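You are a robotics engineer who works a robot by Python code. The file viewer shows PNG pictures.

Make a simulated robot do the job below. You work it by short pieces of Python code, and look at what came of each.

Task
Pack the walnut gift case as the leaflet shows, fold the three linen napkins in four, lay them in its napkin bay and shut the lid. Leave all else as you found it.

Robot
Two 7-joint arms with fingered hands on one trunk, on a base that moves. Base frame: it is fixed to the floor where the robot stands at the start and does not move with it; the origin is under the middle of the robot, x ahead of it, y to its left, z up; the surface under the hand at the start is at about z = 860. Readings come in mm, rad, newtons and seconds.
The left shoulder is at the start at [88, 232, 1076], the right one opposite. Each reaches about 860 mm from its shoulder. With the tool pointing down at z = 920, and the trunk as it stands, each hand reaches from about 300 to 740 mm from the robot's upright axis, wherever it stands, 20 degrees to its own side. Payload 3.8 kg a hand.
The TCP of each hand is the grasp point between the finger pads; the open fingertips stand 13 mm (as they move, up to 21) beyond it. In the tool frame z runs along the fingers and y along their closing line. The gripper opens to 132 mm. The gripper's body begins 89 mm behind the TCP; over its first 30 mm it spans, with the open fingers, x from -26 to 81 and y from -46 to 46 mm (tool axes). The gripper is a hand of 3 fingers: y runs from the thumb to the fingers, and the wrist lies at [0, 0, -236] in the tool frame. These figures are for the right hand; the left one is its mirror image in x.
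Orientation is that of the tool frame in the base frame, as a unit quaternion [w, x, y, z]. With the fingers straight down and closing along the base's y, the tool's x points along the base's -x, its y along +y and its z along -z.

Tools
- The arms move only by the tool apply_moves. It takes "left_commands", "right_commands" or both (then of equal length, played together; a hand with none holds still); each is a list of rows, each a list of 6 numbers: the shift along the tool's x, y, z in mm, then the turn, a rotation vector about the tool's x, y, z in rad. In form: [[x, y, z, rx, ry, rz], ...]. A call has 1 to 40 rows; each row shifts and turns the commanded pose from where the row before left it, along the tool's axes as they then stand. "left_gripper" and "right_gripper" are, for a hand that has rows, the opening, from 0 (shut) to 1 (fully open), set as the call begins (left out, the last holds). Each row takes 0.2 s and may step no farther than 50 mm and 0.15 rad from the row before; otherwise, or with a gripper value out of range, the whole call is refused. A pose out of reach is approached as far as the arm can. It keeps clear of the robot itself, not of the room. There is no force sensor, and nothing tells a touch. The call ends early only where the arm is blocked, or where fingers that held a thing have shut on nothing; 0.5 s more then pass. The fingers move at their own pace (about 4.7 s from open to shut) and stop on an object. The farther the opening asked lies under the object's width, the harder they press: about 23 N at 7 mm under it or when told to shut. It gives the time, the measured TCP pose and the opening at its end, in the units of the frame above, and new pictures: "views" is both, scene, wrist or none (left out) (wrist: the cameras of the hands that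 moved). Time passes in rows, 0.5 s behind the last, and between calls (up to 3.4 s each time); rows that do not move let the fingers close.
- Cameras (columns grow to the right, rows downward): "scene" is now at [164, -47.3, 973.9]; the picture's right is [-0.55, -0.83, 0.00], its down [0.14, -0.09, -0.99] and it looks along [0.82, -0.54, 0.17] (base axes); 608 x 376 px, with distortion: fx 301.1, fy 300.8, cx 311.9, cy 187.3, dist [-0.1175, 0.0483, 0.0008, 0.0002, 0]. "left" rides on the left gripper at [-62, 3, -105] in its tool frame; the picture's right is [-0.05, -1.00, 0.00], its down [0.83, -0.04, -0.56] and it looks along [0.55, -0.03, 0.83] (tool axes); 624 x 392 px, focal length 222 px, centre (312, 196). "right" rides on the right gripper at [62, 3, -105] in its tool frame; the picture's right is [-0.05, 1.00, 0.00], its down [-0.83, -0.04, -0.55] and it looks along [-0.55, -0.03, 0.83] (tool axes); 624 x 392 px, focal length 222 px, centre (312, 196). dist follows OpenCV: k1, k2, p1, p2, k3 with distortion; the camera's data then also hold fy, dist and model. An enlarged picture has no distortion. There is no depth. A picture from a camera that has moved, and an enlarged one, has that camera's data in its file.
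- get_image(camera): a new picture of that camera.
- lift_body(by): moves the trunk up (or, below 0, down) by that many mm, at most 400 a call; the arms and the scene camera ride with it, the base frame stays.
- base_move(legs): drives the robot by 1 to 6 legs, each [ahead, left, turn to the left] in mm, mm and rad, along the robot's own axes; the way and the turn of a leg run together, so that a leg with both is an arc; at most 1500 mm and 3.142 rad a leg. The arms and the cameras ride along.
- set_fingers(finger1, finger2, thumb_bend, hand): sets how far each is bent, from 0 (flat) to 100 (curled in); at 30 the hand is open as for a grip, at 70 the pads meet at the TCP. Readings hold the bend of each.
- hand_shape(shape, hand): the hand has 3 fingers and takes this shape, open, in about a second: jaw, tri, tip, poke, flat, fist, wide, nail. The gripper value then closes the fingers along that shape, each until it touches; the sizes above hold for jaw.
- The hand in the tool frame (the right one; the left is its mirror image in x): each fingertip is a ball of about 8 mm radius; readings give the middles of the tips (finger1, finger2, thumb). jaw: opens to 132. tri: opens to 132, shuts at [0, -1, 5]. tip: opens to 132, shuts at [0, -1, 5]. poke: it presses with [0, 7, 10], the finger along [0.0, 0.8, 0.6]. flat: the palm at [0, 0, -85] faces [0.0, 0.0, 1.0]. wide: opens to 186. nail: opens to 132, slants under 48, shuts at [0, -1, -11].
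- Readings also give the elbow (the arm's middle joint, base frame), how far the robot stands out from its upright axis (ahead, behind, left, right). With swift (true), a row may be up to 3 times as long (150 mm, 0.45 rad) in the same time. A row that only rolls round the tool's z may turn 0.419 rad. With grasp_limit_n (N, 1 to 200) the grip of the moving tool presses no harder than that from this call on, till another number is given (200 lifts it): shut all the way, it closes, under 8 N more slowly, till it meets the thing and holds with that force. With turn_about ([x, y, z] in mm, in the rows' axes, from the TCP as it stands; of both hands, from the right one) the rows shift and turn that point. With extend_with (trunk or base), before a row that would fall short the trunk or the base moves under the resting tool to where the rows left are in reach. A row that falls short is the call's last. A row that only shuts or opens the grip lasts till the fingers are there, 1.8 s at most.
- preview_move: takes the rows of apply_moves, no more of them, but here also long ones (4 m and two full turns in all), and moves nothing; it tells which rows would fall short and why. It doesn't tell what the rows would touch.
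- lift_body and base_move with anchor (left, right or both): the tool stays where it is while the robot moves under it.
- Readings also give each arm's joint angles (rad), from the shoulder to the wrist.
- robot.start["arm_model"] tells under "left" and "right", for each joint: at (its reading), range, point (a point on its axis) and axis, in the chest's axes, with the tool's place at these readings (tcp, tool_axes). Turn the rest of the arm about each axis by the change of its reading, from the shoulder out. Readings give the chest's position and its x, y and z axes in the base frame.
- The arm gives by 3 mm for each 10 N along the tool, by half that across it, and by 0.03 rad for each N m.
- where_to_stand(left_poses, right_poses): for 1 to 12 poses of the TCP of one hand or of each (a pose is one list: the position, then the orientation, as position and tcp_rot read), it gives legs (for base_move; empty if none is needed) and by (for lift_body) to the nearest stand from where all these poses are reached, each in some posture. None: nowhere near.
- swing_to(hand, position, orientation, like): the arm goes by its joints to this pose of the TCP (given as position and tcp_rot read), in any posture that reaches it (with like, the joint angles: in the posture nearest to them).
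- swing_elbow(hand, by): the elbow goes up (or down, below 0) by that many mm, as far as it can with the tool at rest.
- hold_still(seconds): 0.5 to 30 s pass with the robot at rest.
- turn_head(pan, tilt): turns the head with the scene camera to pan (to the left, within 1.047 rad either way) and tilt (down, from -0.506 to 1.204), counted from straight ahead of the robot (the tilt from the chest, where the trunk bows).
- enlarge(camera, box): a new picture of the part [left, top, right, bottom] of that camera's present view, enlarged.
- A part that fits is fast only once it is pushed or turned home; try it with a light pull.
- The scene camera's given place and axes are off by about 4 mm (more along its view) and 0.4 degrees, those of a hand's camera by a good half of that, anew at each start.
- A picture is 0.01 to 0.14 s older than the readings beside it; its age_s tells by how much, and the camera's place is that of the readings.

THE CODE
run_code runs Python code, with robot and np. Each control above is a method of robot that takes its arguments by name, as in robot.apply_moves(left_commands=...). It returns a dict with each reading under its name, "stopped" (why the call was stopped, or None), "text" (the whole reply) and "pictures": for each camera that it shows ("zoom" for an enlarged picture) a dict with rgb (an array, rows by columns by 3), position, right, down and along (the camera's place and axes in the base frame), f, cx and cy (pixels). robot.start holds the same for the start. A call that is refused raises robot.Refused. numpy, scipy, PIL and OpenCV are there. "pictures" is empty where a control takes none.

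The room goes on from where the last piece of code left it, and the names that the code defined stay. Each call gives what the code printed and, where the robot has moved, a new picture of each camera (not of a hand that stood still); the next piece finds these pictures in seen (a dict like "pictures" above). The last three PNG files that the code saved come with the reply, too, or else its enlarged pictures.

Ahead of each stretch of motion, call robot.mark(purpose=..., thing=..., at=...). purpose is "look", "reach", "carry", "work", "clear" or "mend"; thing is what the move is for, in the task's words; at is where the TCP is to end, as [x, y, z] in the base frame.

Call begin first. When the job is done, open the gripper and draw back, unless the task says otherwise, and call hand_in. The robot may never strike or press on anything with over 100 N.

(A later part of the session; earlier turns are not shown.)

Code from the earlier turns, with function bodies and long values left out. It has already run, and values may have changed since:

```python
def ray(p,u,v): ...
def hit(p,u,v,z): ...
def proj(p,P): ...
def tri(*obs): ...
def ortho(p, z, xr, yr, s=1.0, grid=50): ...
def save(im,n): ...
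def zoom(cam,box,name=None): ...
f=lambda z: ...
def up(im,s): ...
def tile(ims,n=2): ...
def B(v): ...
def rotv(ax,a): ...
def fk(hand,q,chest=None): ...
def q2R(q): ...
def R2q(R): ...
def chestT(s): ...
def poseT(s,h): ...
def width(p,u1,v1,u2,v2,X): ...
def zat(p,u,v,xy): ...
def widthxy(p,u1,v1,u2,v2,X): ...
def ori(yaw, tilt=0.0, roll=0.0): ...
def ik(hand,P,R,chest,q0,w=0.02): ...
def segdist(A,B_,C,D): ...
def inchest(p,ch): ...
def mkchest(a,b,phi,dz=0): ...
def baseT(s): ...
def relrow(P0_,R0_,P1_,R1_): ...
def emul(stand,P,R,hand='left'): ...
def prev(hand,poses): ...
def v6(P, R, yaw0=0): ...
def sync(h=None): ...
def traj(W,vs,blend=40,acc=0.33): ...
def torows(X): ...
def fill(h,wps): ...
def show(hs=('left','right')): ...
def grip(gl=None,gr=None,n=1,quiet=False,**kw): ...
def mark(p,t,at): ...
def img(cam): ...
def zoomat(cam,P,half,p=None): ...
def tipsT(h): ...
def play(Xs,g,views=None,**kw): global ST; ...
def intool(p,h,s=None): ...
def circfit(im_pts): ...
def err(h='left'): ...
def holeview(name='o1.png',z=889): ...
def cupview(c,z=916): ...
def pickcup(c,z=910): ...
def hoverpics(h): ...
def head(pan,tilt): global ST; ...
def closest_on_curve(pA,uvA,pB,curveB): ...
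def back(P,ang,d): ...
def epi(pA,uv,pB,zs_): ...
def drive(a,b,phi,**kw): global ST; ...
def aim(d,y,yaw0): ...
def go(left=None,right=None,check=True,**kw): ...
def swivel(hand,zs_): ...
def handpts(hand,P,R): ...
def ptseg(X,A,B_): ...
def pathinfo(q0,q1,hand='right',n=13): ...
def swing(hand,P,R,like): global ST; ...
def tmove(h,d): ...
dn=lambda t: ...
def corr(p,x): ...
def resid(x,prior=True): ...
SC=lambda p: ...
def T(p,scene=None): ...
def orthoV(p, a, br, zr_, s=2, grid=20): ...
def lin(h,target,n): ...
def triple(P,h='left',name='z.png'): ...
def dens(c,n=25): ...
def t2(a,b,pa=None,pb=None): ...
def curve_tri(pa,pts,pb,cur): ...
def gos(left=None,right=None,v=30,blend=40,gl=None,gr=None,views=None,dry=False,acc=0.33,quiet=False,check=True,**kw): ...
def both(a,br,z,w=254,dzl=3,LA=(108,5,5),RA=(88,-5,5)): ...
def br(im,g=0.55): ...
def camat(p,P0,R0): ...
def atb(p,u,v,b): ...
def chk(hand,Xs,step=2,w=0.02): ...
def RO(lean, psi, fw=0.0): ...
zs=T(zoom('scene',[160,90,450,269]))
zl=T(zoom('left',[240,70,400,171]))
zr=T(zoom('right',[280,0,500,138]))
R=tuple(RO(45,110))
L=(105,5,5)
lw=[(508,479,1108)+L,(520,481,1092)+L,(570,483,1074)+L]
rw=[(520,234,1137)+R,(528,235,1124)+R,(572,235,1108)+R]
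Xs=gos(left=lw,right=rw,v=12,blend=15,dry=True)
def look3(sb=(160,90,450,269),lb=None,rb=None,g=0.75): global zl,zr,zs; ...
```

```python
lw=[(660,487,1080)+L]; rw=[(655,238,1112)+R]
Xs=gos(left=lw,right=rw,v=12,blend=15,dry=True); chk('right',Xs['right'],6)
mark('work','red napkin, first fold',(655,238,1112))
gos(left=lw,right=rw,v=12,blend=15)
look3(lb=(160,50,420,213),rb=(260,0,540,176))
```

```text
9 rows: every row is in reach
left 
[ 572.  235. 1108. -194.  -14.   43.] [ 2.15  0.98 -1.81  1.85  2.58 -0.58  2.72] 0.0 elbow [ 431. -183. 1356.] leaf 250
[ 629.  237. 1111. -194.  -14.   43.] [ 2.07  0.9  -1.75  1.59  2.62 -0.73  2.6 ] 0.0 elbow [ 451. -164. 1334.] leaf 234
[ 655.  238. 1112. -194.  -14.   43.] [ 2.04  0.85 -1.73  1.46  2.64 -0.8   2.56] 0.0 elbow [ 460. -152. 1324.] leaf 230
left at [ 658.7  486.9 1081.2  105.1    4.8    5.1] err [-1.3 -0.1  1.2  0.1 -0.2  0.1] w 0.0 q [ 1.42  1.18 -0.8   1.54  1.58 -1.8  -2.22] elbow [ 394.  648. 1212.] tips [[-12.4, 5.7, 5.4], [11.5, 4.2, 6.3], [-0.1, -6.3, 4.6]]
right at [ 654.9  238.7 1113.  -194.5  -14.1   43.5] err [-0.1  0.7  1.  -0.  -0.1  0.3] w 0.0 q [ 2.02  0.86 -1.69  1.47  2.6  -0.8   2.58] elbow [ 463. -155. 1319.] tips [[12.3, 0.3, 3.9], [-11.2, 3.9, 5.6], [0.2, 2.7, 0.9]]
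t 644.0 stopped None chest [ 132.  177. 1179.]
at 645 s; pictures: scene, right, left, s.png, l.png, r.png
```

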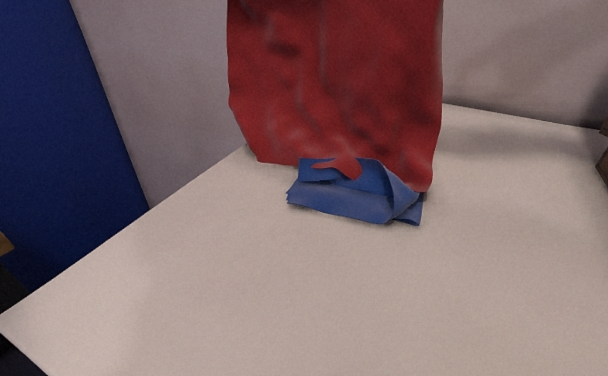

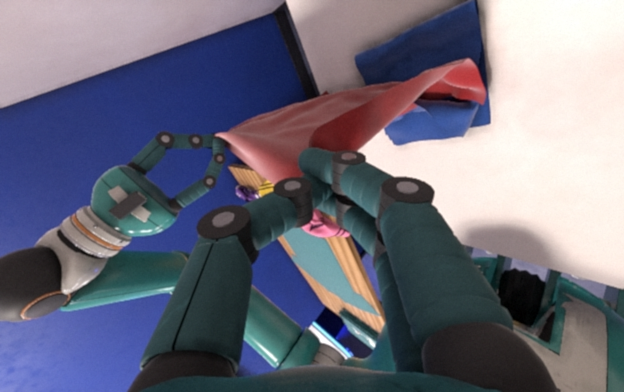

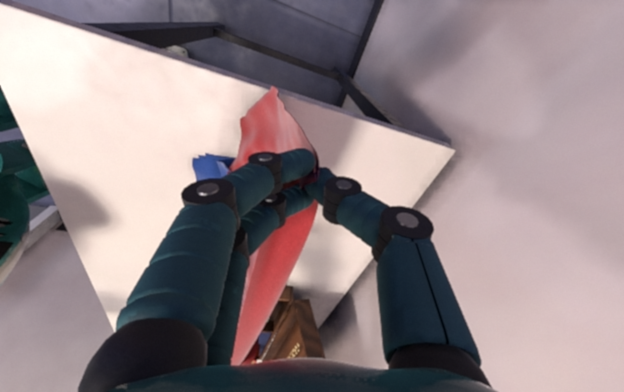

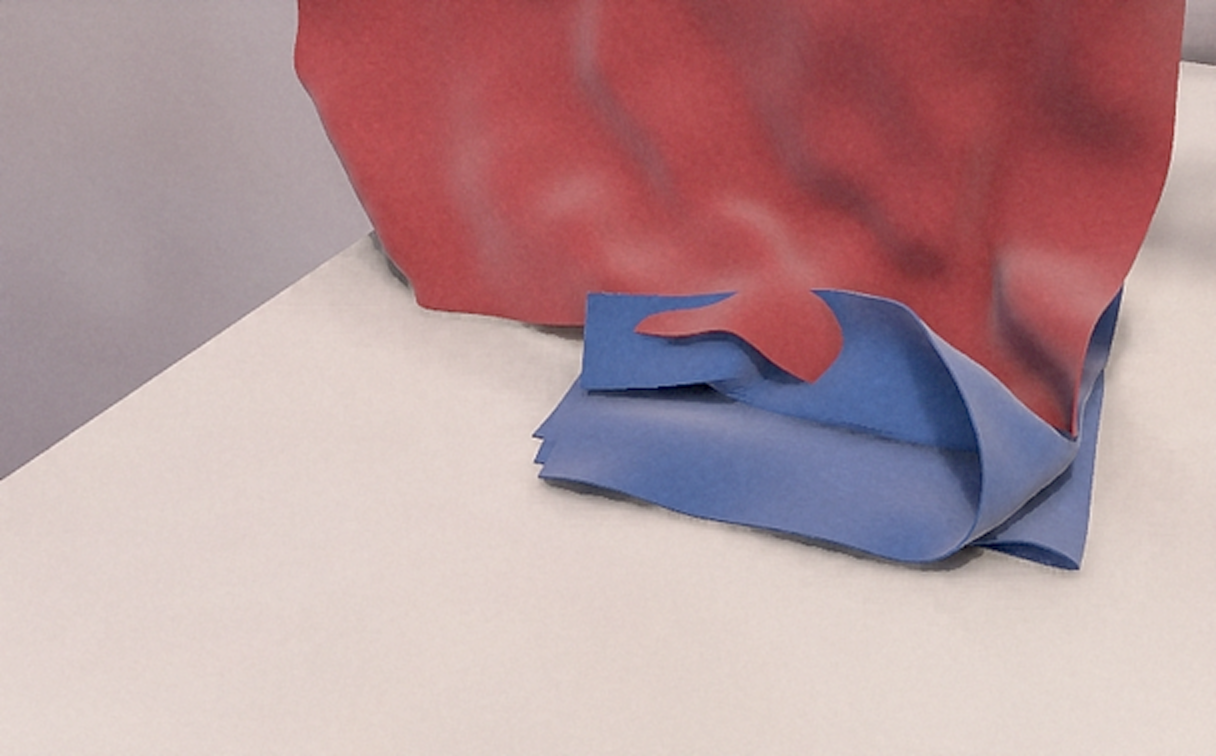

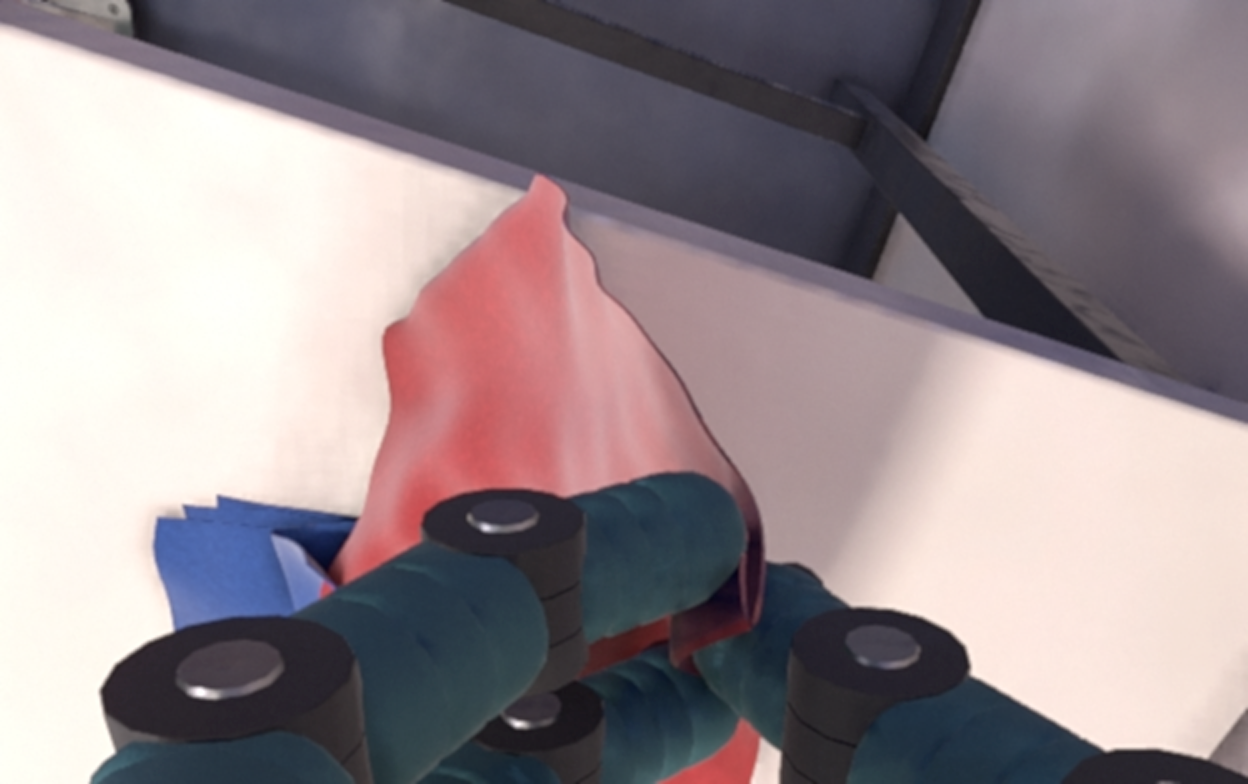

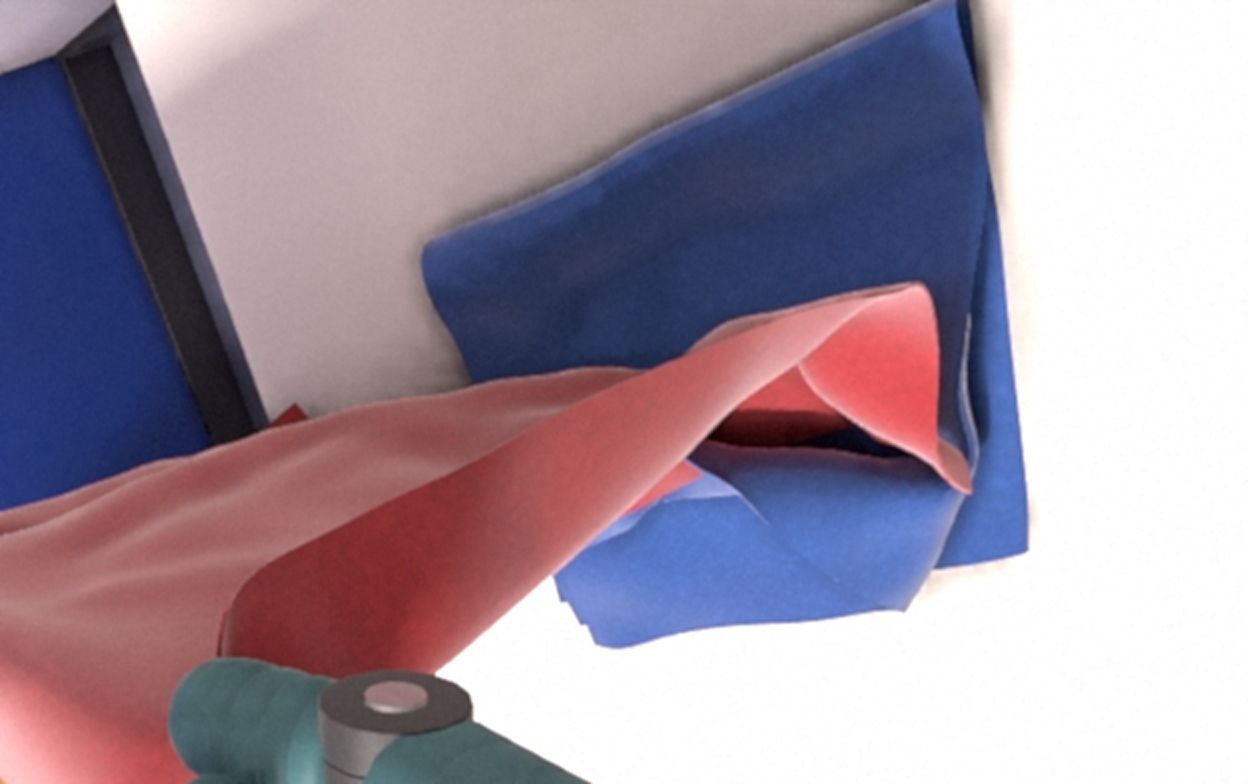

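```python
zr1=T(zoom('right',[190,100,390,226])); zl1=T(zoom('left',[150,190,470,391]))
save(br(up(zr1['rgb'],2),0.9),'r.png'); save(br(up(zl1['rgb'],2),0.9),'l.png')
print(t2((590,293),(272,535),zs,zl), t2((640,332),(322,592),zs,zl))
print(t2((810,380),(690,462),zs,zr), t2((1075,437),(970,490),zs,zr))
print('C',[hit(zr,297/2,403/2,z).round(0) for z in (863,870,880)], t2((417,303),(390,330),zs,zl))
print(tipsT('right'),tipsT('left'))
```

```text
(array([575.86, 362.81, 891.24]), [4.6, 4.6]) (array([586.26, 345.84, 881.13]), [2.3, 2.3])
(array([599.62, 301.91, 868.6 ]), [0.1, 0.1]) (array([586.88, 228.8 , 880.48]), [1.1, 1.1])
C [array([644., 457., 863.]), array([646., 450., 870.]), array([648., 440., 880.])] (array([593.86, 428.74, 864.65]), [1.9, 1.9])
[[ 666.37  238.32 1107.06]
 [ 643.07  242.84 1109.18]
 [ 654.18  237.53 1110.51]] [[ 650.65  497.02 1074.3 ]
 [ 658.37  474.37 1075.54]
 [ 665.26  488.42 1077.18]]
at 645 s; pictures: r.png, l.png
```

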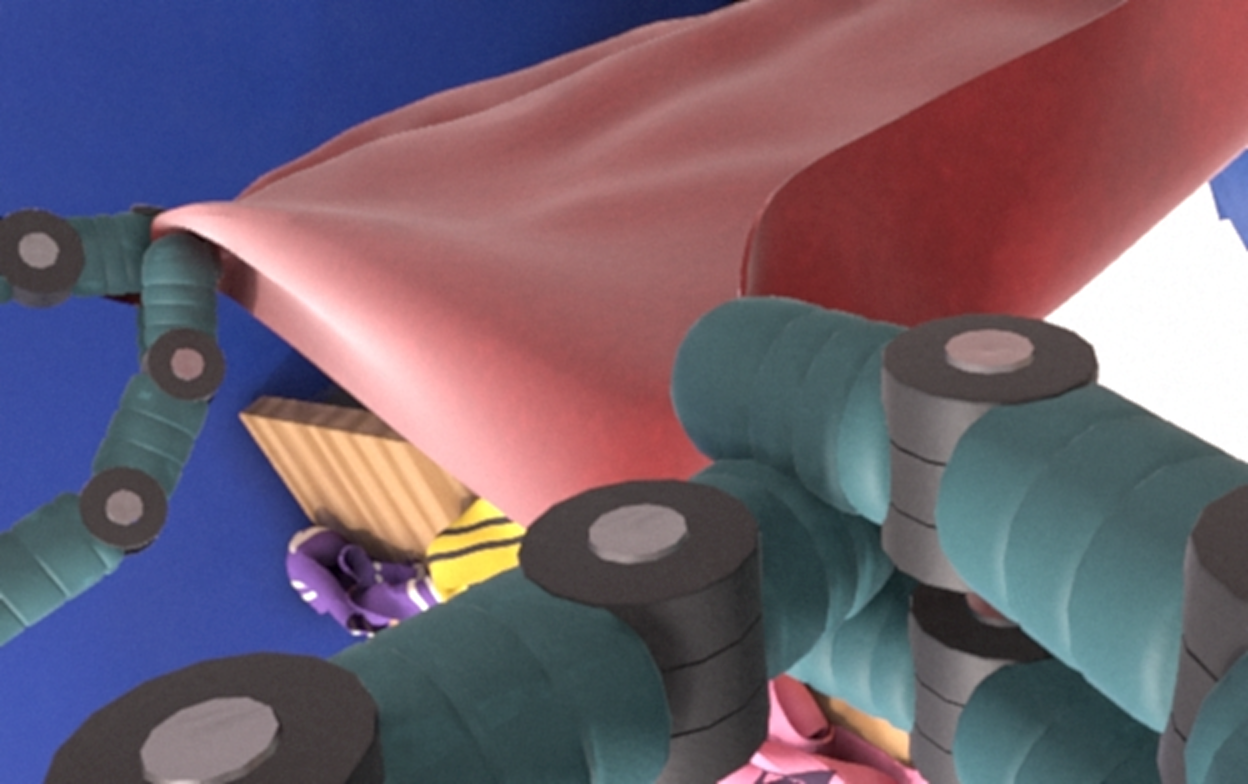

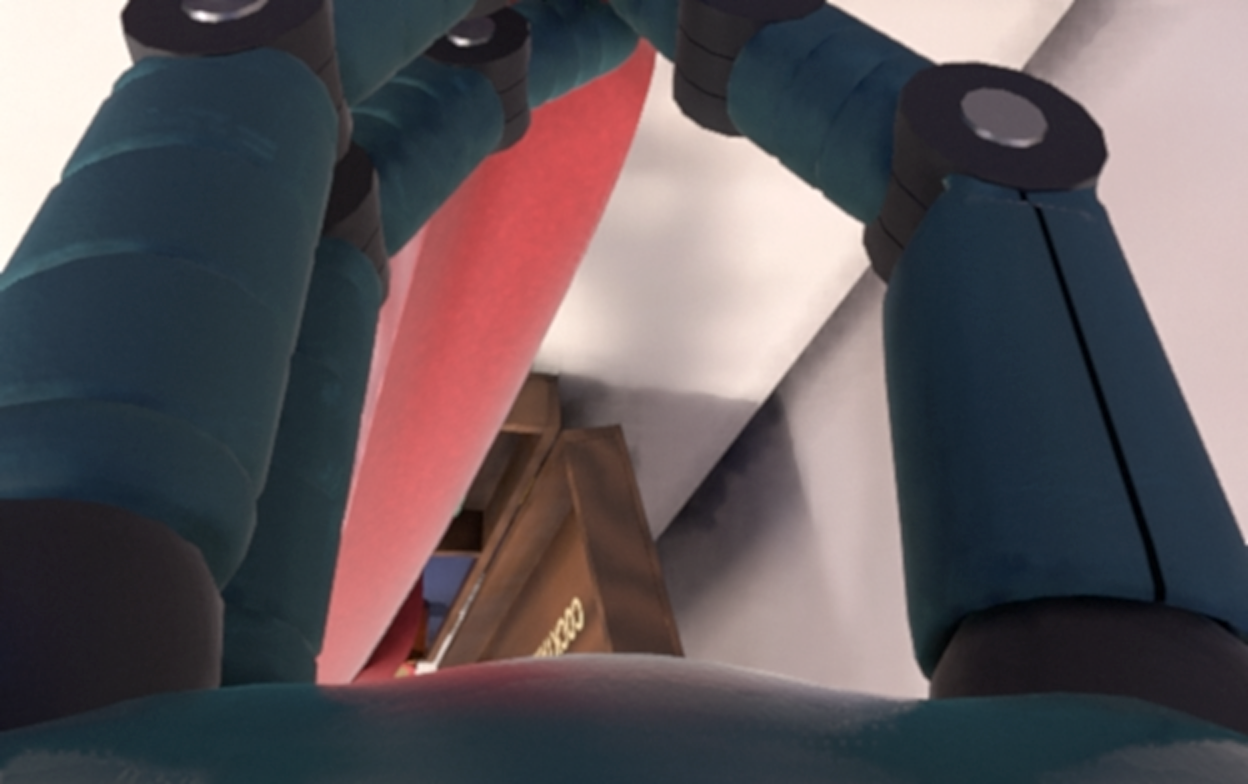

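```python
lw=[(600,486,1108)+L,(498,484,1104)+L]; rw=[(598,237,1140)+R,(500,235,1135)+R]
Xs=gos(left=lw,right=rw,v=15,blend=25,dry=True); chk('right',Xs['right'],6)
mark('mend','red napkin, linked hem',(500,235,1135))
gos(left=lw,right=rw,v=15,blend=25)
look3(lb=(200,50,460,213),rb=(200,0,480,176))
```

```text
13 rows: every row is in reach
left 
[ 655.  238. 1112. -194.  -14.   43.] [ 2.02  0.86 -1.7   1.47  2.6  -0.81  2.58] 0.0 elbow [ 462. -154. 1319.] leaf 224
[ 587.  237. 1139. -194.  -14.   43.] [ 2.15  0.98 -1.74  1.76  2.58 -0.69  2.74] 0.0 elbow [ 432. -181. 1356.] leaf 251
[ 506.  235. 1135. -194.  -14.   43.] [ 2.3   1.07 -1.83  2.08  2.52 -0.5   2.9 ] 0.0 elbow [ 401. -198. 1388.] leaf 280
[ 500.  235. 1135. -194.  -14.   43.] [ 2.31  1.07 -1.84  2.1   2.52 -0.49  2.92] 0.0 elbow [ 398. -199. 1391.] leaf 283
left at [ 495.6  484.1 1103.4  105.1    4.6    5.1] err [-2.4  0.1 -0.6  0.1 -0.4  0.1] w 0.0 q [ 1.25  1.59 -0.6   2.15  1.9  -1.72 -1.94] elbow [ 282.  713. 1250.] tips [[-12.4, 5.7, 5.4], [11.5, 4.2, 6.3], [-0.1, -6.3, 4.6]]
right at [ 500.2  236.2 1135.2 -194.6  -14.    43.4] err [ 0.2  1.2  0.2 -0.2 -0.   0.2] w 0.0 q [ 2.3   1.07 -1.83  2.1   2.5  -0.49  2.94] elbow [ 399. -199. 1389.] tips [[12.3, 0.3, 3.9], [-11.2, 3.9, 5.6], [0.2, 2.7, 0.9]]
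t 648.3 stopped None chest [ 131.  177. 1179.]
at 649 s; pictures: scene, right, left, s.png, l.png, r.png
```

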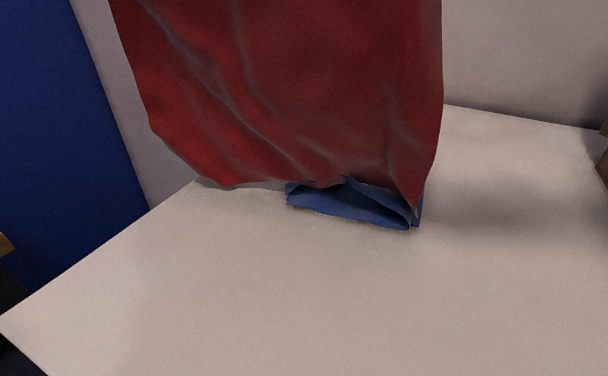

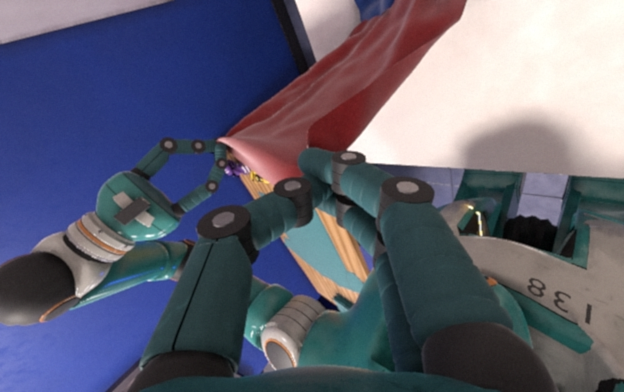

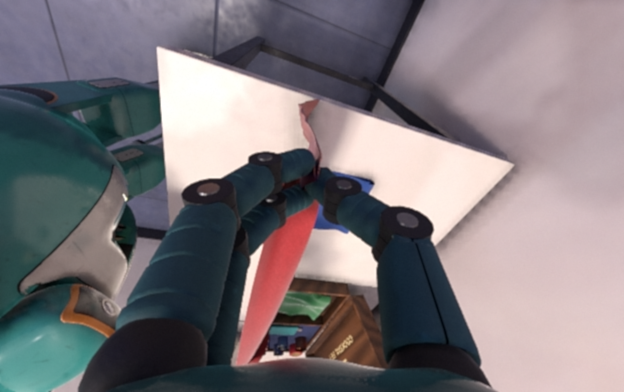

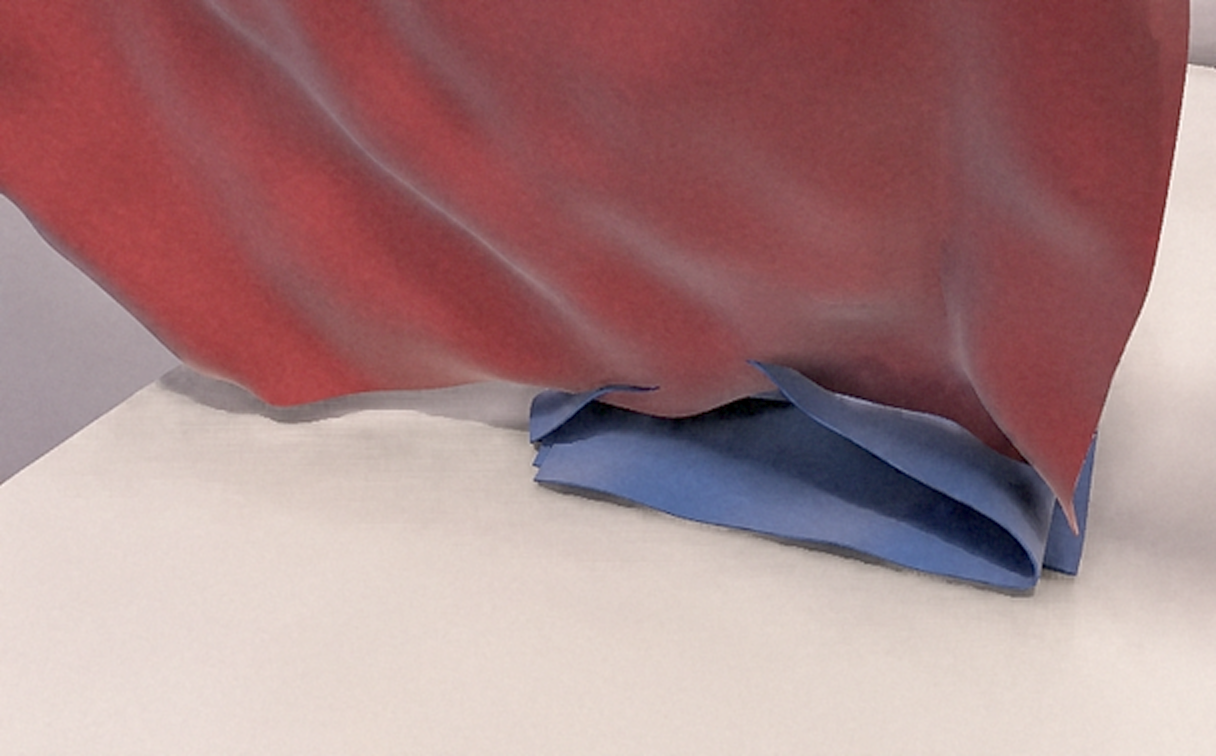

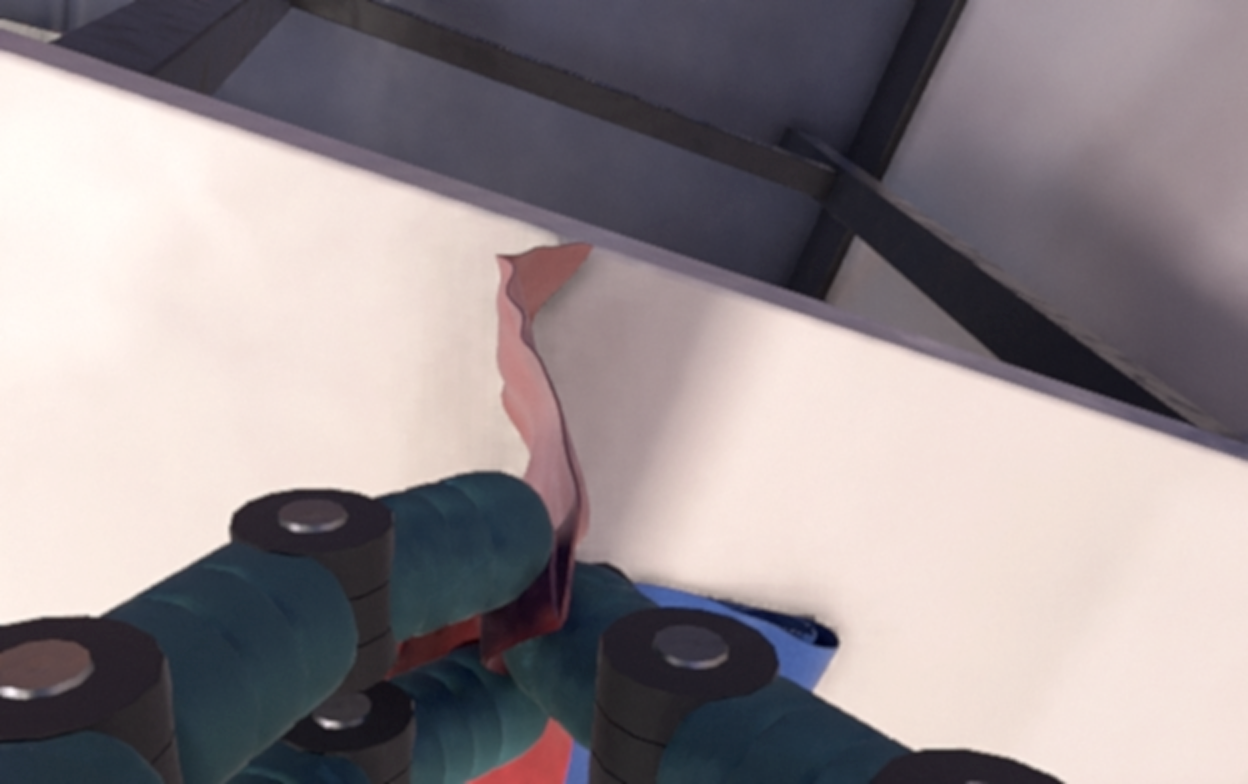

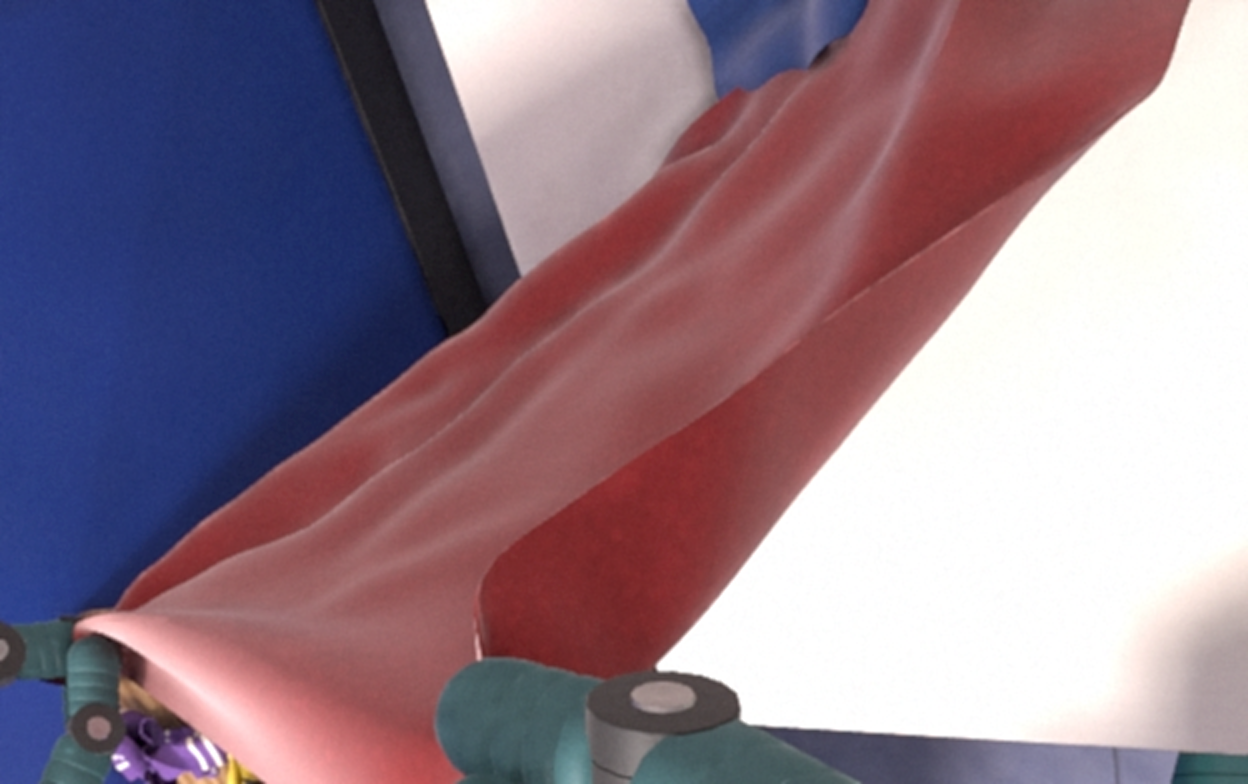

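```python
lw=[(540,493,1100)+L,(580,494,1080)+L,(612,491,1055)+L]; rw=[(542,244,1132)+R,(582,245,1112)+R,(614,241,1087)+R]
Xs=gos(left=lw,right=rw,v=12,blend=20,dry=True); chk('right',Xs['right'],6)
mark('work','red napkin, first fold',(614,241,1087))
gos(left=lw,right=rw,v=12,blend=20)
look3(lb=(160,50,420,213),rb=(260,0,540,176))
```

```text
12 rows: every row is in reach
left 
[ 500.  235. 1135. -194.  -14.   43.] [ 2.3   1.07 -1.83  2.1   2.5  -0.5   2.93] 0.0 elbow [ 399. -200. 1389.] leaf 281
[ 561.  244. 1122. -194.  -14.   43.] [ 2.17  0.98 -1.77  1.87  2.53 -0.59  2.8 ] 0.0 elbow [ 429. -181. 1361.] leaf 255
[ 614.  241. 1087. -194.  -14.   43.] [ 2.03  0.91 -1.74  1.68  2.54 -0.66  2.66] 0.0 elbow [ 454. -169. 1324.] leaf 223
[ 614.  241. 1087. -194.  -14.   43.] [ 2.03  0.91 -1.74  1.68  2.54 -0.66  2.66] 0.0 elbow [ 454. -169. 1324.] leaf 223
left at [ 610.   490.3 1055.   105.1    4.8    4.9] err [-2.  -0.7 -0.   0.1 -0.2 -0.1] w 0.0 q [ 1.29  1.31 -0.76  1.77  1.63 -1.73 -2.12] elbow [ 357.  679. 1206.] tips [[-12.4, 5.7, 5.4], [11.5, 4.2, 6.3], [-0.1, -6.3, 4.6]]
right at [ 614.1  242.3 1087.  -194.4  -14.1   43.2] err [ 0.1  1.3 -0.  -0.  -0.1  0. ] w 0.0 q [ 2.01  0.9  -1.72  1.67  2.52 -0.66  2.68] elbow [ 456. -170. 1320.] tips [[12.3, 0.3, 3.9], [-11.2, 3.9, 5.6], [0.2, 2.7, 0.9]]
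t 652.7 stopped None chest [ 131.  177. 1180.]
at 653 s; pictures: scene, right, left, s.png, l.png, r.png
```

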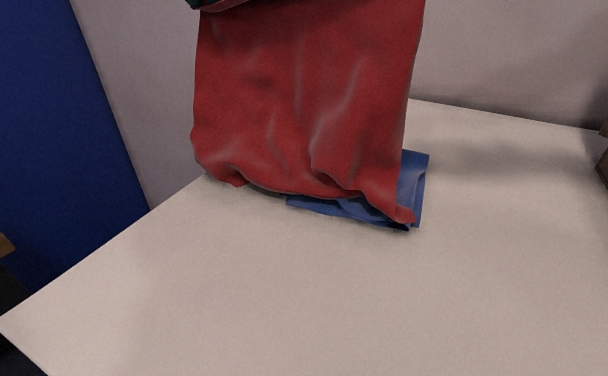

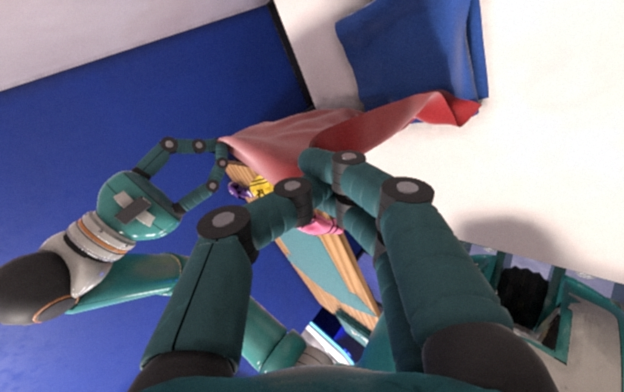

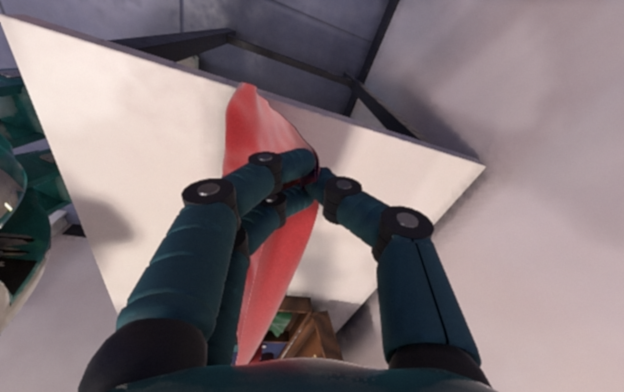

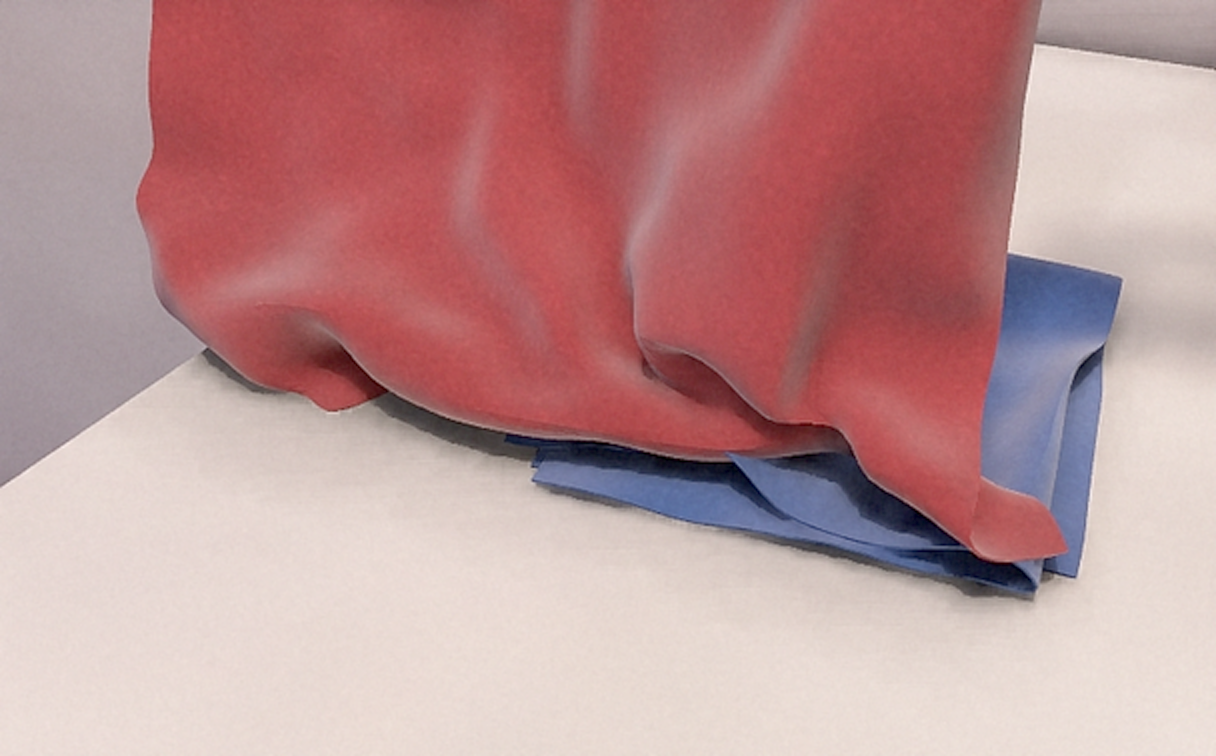

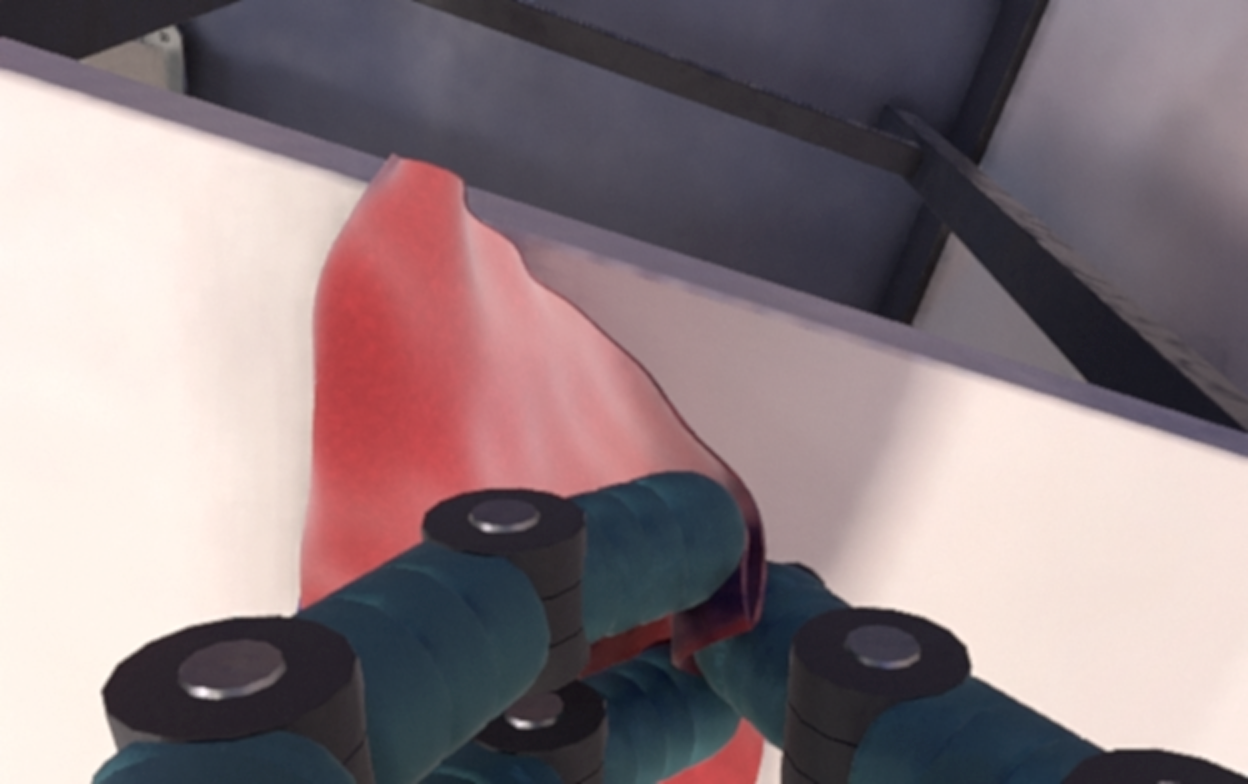

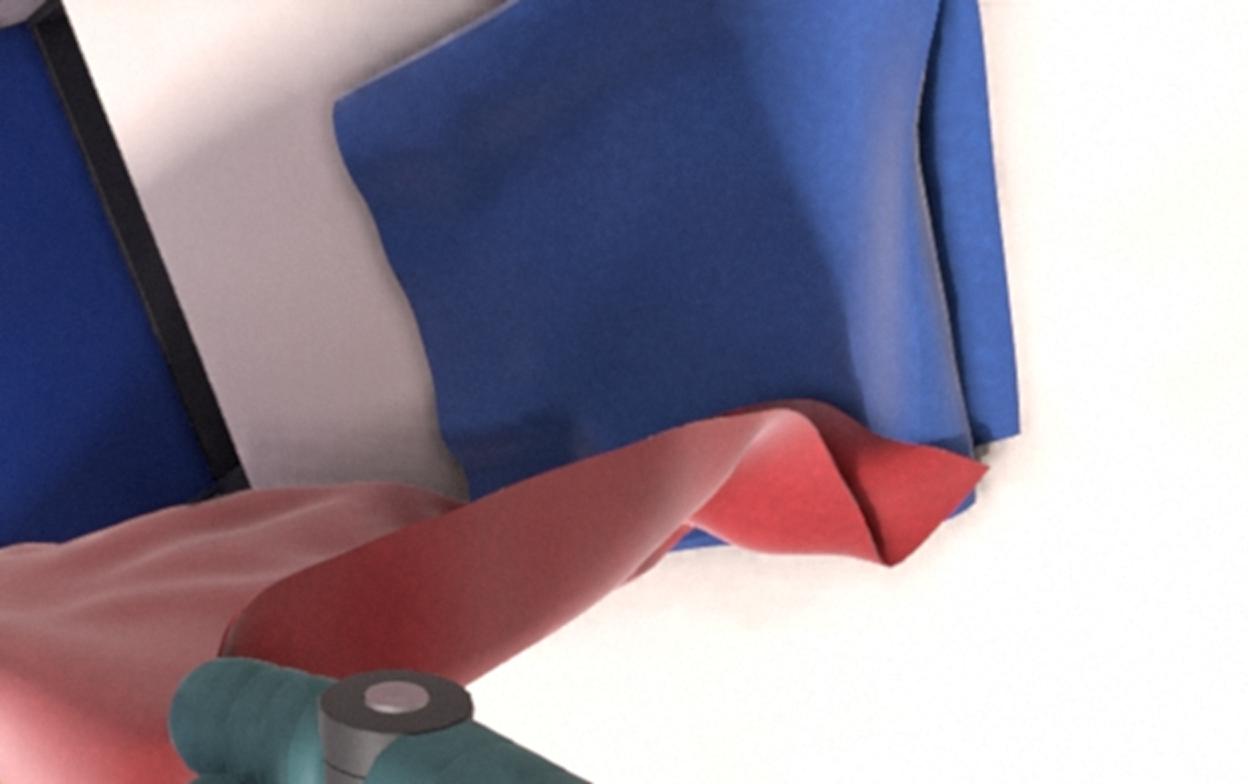

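```python
lw=[(644,489,1055)+L]; rw=[(644,239,1086)+R]
gos(left=lw,right=rw,v=8,blend=20)
look3(lb=(160,50,420,213),rb=(260,0,540,176))
```

```text
left at [ 642.7  488.8 1054.8  105.1    4.8    4.9] err [-1.3 -0.2 -0.2  0.1 -0.2 -0.1] w 0.0 q [ 1.34  1.22 -0.79  1.63  1.58 -1.75 -2.19] elbow [ 380.  661. 1202.] tips [[-12.4, 5.7, 5.4], [11.5, 4.2, 6.3], [-0.1, -6.3, 4.6]]
right at [ 644.   240.2 1086.2 -194.6  -14.1   43.4] err [-0.   1.2  0.2 -0.2 -0.1  0.2] w 0.0 q [ 1.96  0.86 -1.68  1.54  2.54 -0.74  2.62] elbow [ 464. -161. 1306.] tips [[12.3, 0.3, 3.9], [-11.2, 3.9, 5.6], [0.2, 2.7, 0.9]]
t 654.3 stopped None chest [ 131.  177. 1180.]
at 655 s; pictures: scene, right, left, s.png, l.png, r.png
```

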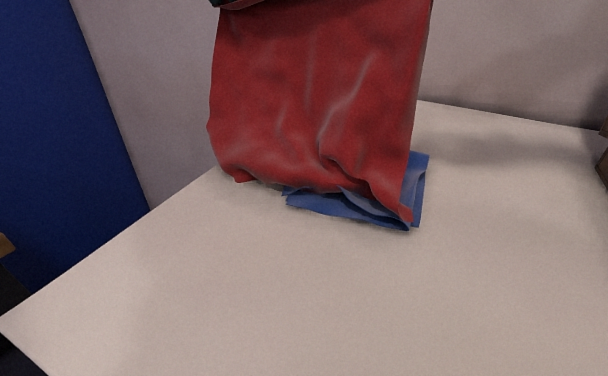

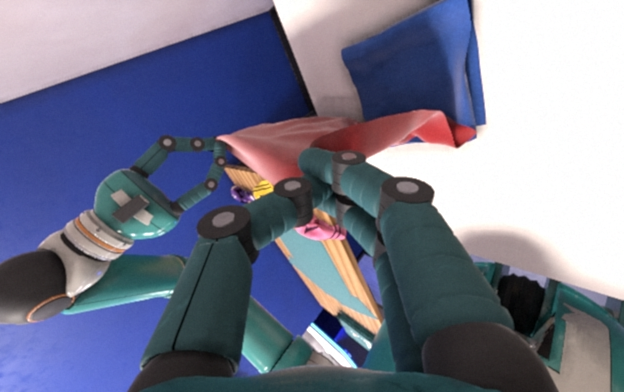

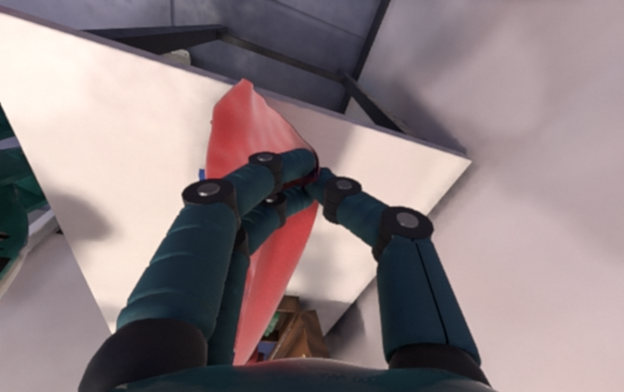

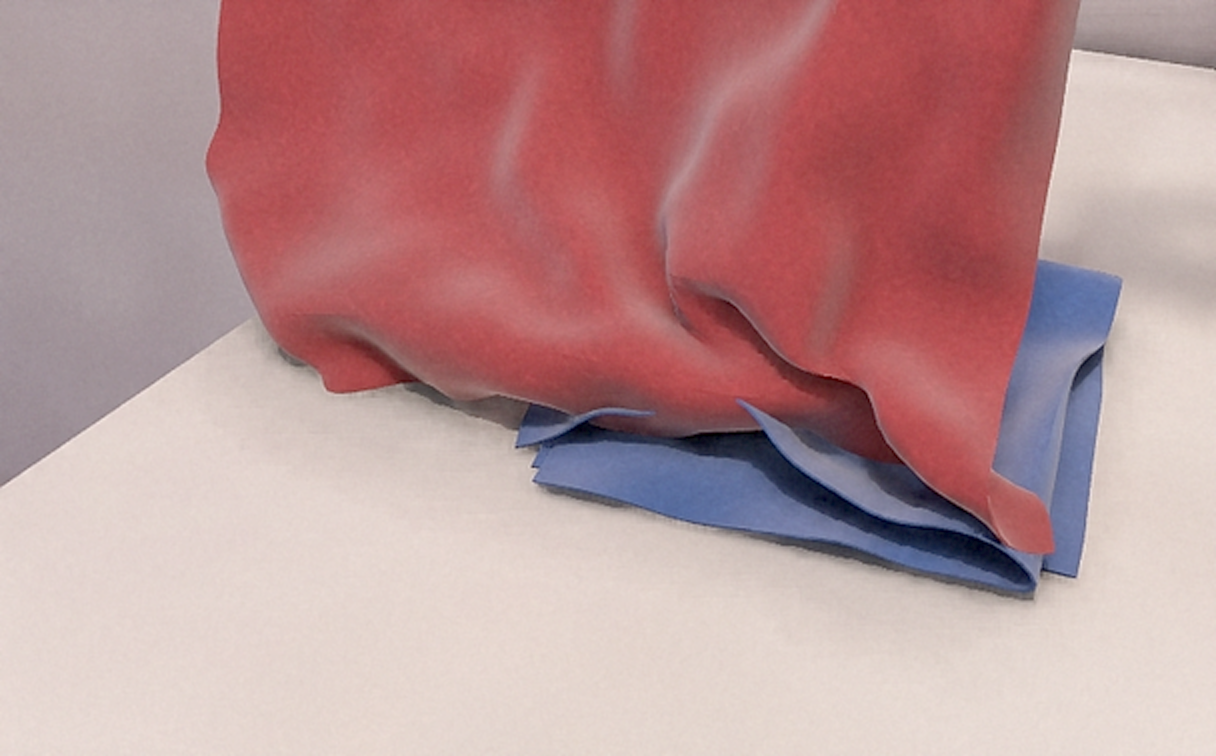

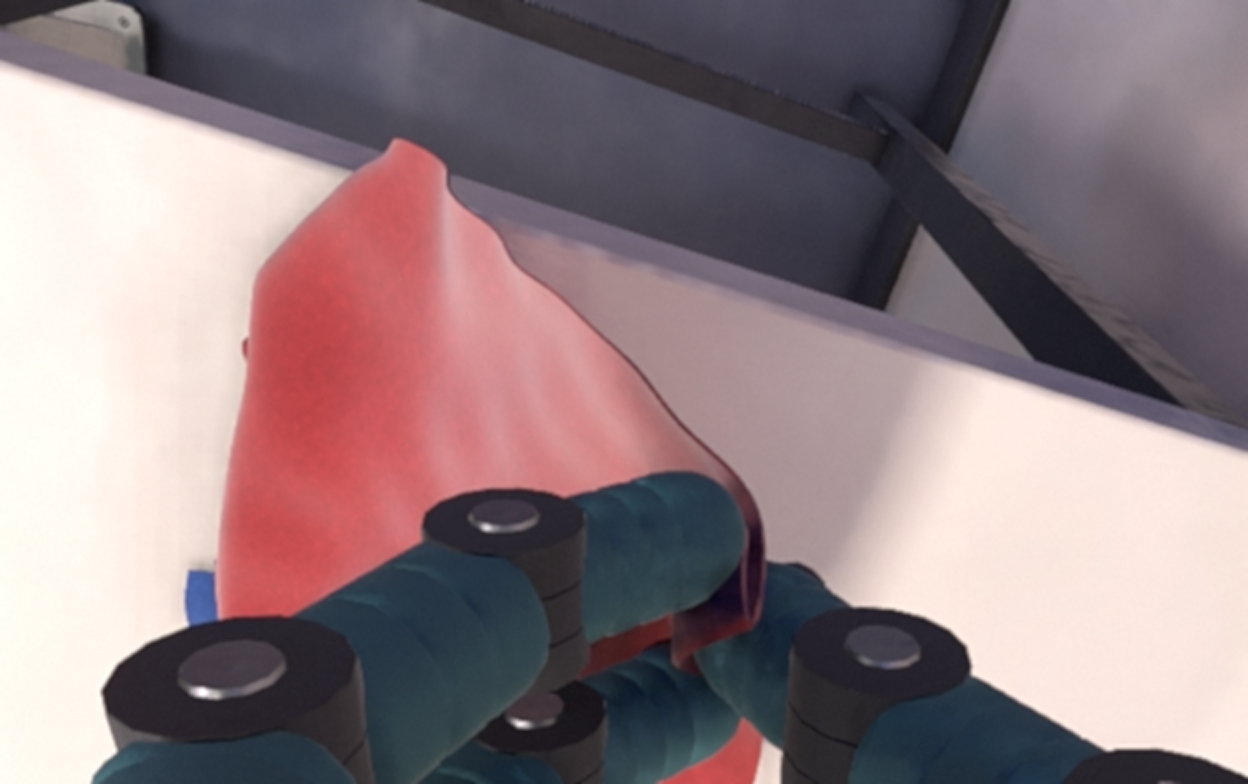

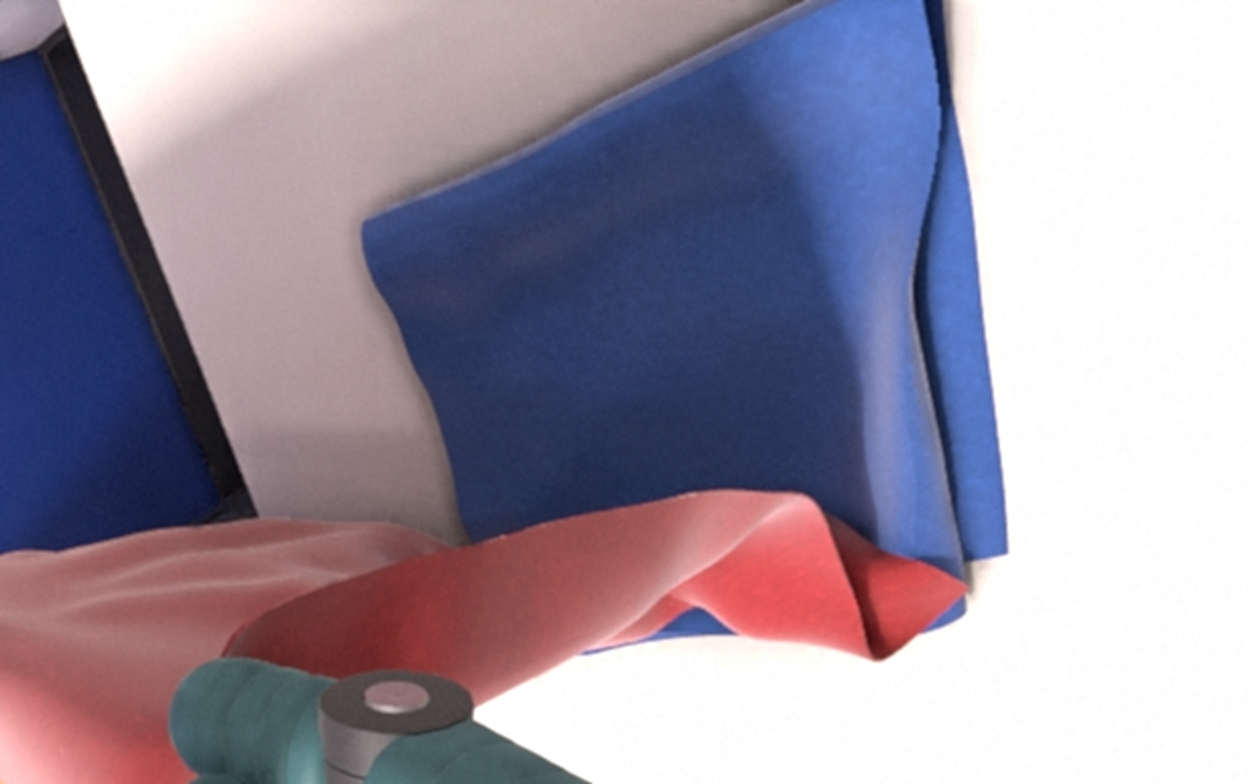

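```python
cl=[(760,520),(735,470),(690,435),(650,380),(590,315),(513,260),(500,235),(450,190),(445,165),(420,145),(398,139),(385,155),(330,195),(260,272),(250,330)]
for p in [(222,5),(218,60),(218,125),(207,160),(220,210),(237,265),(275,345),(320,372),(328,392)]:
    try: print(p,curve_tri(zs,[p],zl,cl))
    except Exception as e: print(e)
cr=[(235,635),(280,585),(400,562),(520,532),(640,505),(730,490),(805,497),(825,515),(850,580),(877,658),(968,590)]
cr2=[(470,708),(560,660),(640,622),(690,597),(740,637),(877,658)]
for p in [(1079,5),(1060,110),(1040,230),(1015,340),(1000,410),(990,470),(990,510),(1005,548),(1054,552),(1046,505)]:
    print(p,curve_tri(zs,[p],zr,cr))
print('B',t2((1054,552),(968,590),zs,zr),t2((1005,548),(877,658),zs,zr),t2((868,390),(690,597),zs,zr))
```

```text
(222, 5) [603. 497. 948.] 0.0
(222, 5) [[602.81 497.44 947.68]]
(218, 60) [596. 497. 933.] 0.0
(218, 60) [[595.94 496.69 933.02]]
(218, 125) [590. 497. 914.] 0.0
(218, 125) [[590.32 496.74 914.17]]
(207, 160) [582. 496. 906.] 0.2
(207, 160) [[582.28 495.78 905.95]]
(220, 210) [580. 492. 891.] 0.5
(220, 210) [[580.17 492.32 890.65]]
(237, 265) [578. 488. 873.] 0.5
(237, 265) [[578.06 488.08 873.08]]
(275, 345) [579. 481. 844.] 0.1
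(275, 345) [[579.38 480.98 843.78]]
(320, 372) [588. 471. 831.] 0.1
(320, 372) [[587.55 471.19 830.94]]
(328, 392) [547. 430. 861.] 0.0
(328, 392) [[546.56 429.77 860.57]]
(1079, 5) [629. 255. 972.] 0.3
(1079, 5) [[629.38 254.55 972.28]]
(1060, 110) [621. 253. 950.] 0.2
(1060, 110) [[621.18 252.99 949.77]]
(1040, 230) [610. 250. 923.] 0.2
(1040, 230) [[609.99 250.23 923.35]]
(1015, 340) [597. 250. 899.] 0.2
(1015, 340) [[597.47 249.8  899.17]]
(1000, 410) [583. 248. 888.] 0.1
(1000, 410) [[582.8  248.14 887.66]]
(990, 470) [562. 245. 884.] 0.1
(990, 470) [[562.28 245.05 884.49]]
(990, 510) [547. 242. 885.] 0.1
(990, 510) [[547.36 241.6  884.93]]
(1005, 548) [547. 237. 876.] 0.1
(1005, 548) [[546.87 236.83 876.03]]
(1054, 552) [555. 227. 872.] 0.2
(1054, 552) [[555.44 226.59 871.71]]
(1046, 505) [555. 231. 885.] 0.1
(1046, 505) [[554.96 230.78 884.62]]
B (array([556.4 , 225.97, 870.71]), [0.9, 0.9]) (array([542.85, 239.37, 880.56]), [3.1, 3.1]) (array([570.14, 280.07, 893.57]), [2.4, 2.4])
at 655 s; pictures: none, as the robot has not moved
```

```python
lw=[(682,489,1022)+L,(724,489,978)+L]; rw=[(684,239,1055)+R,(726,239,1010)+R]
Xs=gos(left=lw,right=rw,v=12,blend=20,dry=True); chk('right',Xs['right'],4)
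```

```text
11 rows: every row is in reach
left 
[ 644.  239. 1086. -194.  -14.   43.] [ 1.97  0.86 -1.68  1.54  2.53 -0.74  2.61] 0.0 elbow [ 464. -161. 1306.] leaf 210
[ 675.  239. 1062. -194.  -14.   43.] [ 1.89  0.79 -1.66  1.39  2.54 -0.79  2.53] 0.0 elbow [ 477. -146. 1282.] leaf 196
[ 707.  239. 1031. -194.  -14.   43.] [ 1.82  0.7  -1.64  1.2   2.56 -0.85  2.43] 0.0 elbow [ 489. -126. 1252.] leaf 186
[ 726.  239. 1010. -194.  -14.   43.] [ 1.77  0.64 -1.63  1.07  2.56 -0.89  2.36] 0.0 elbow [ 495. -110. 1231.] leaf 186
at 655 s; pictures: scene
```

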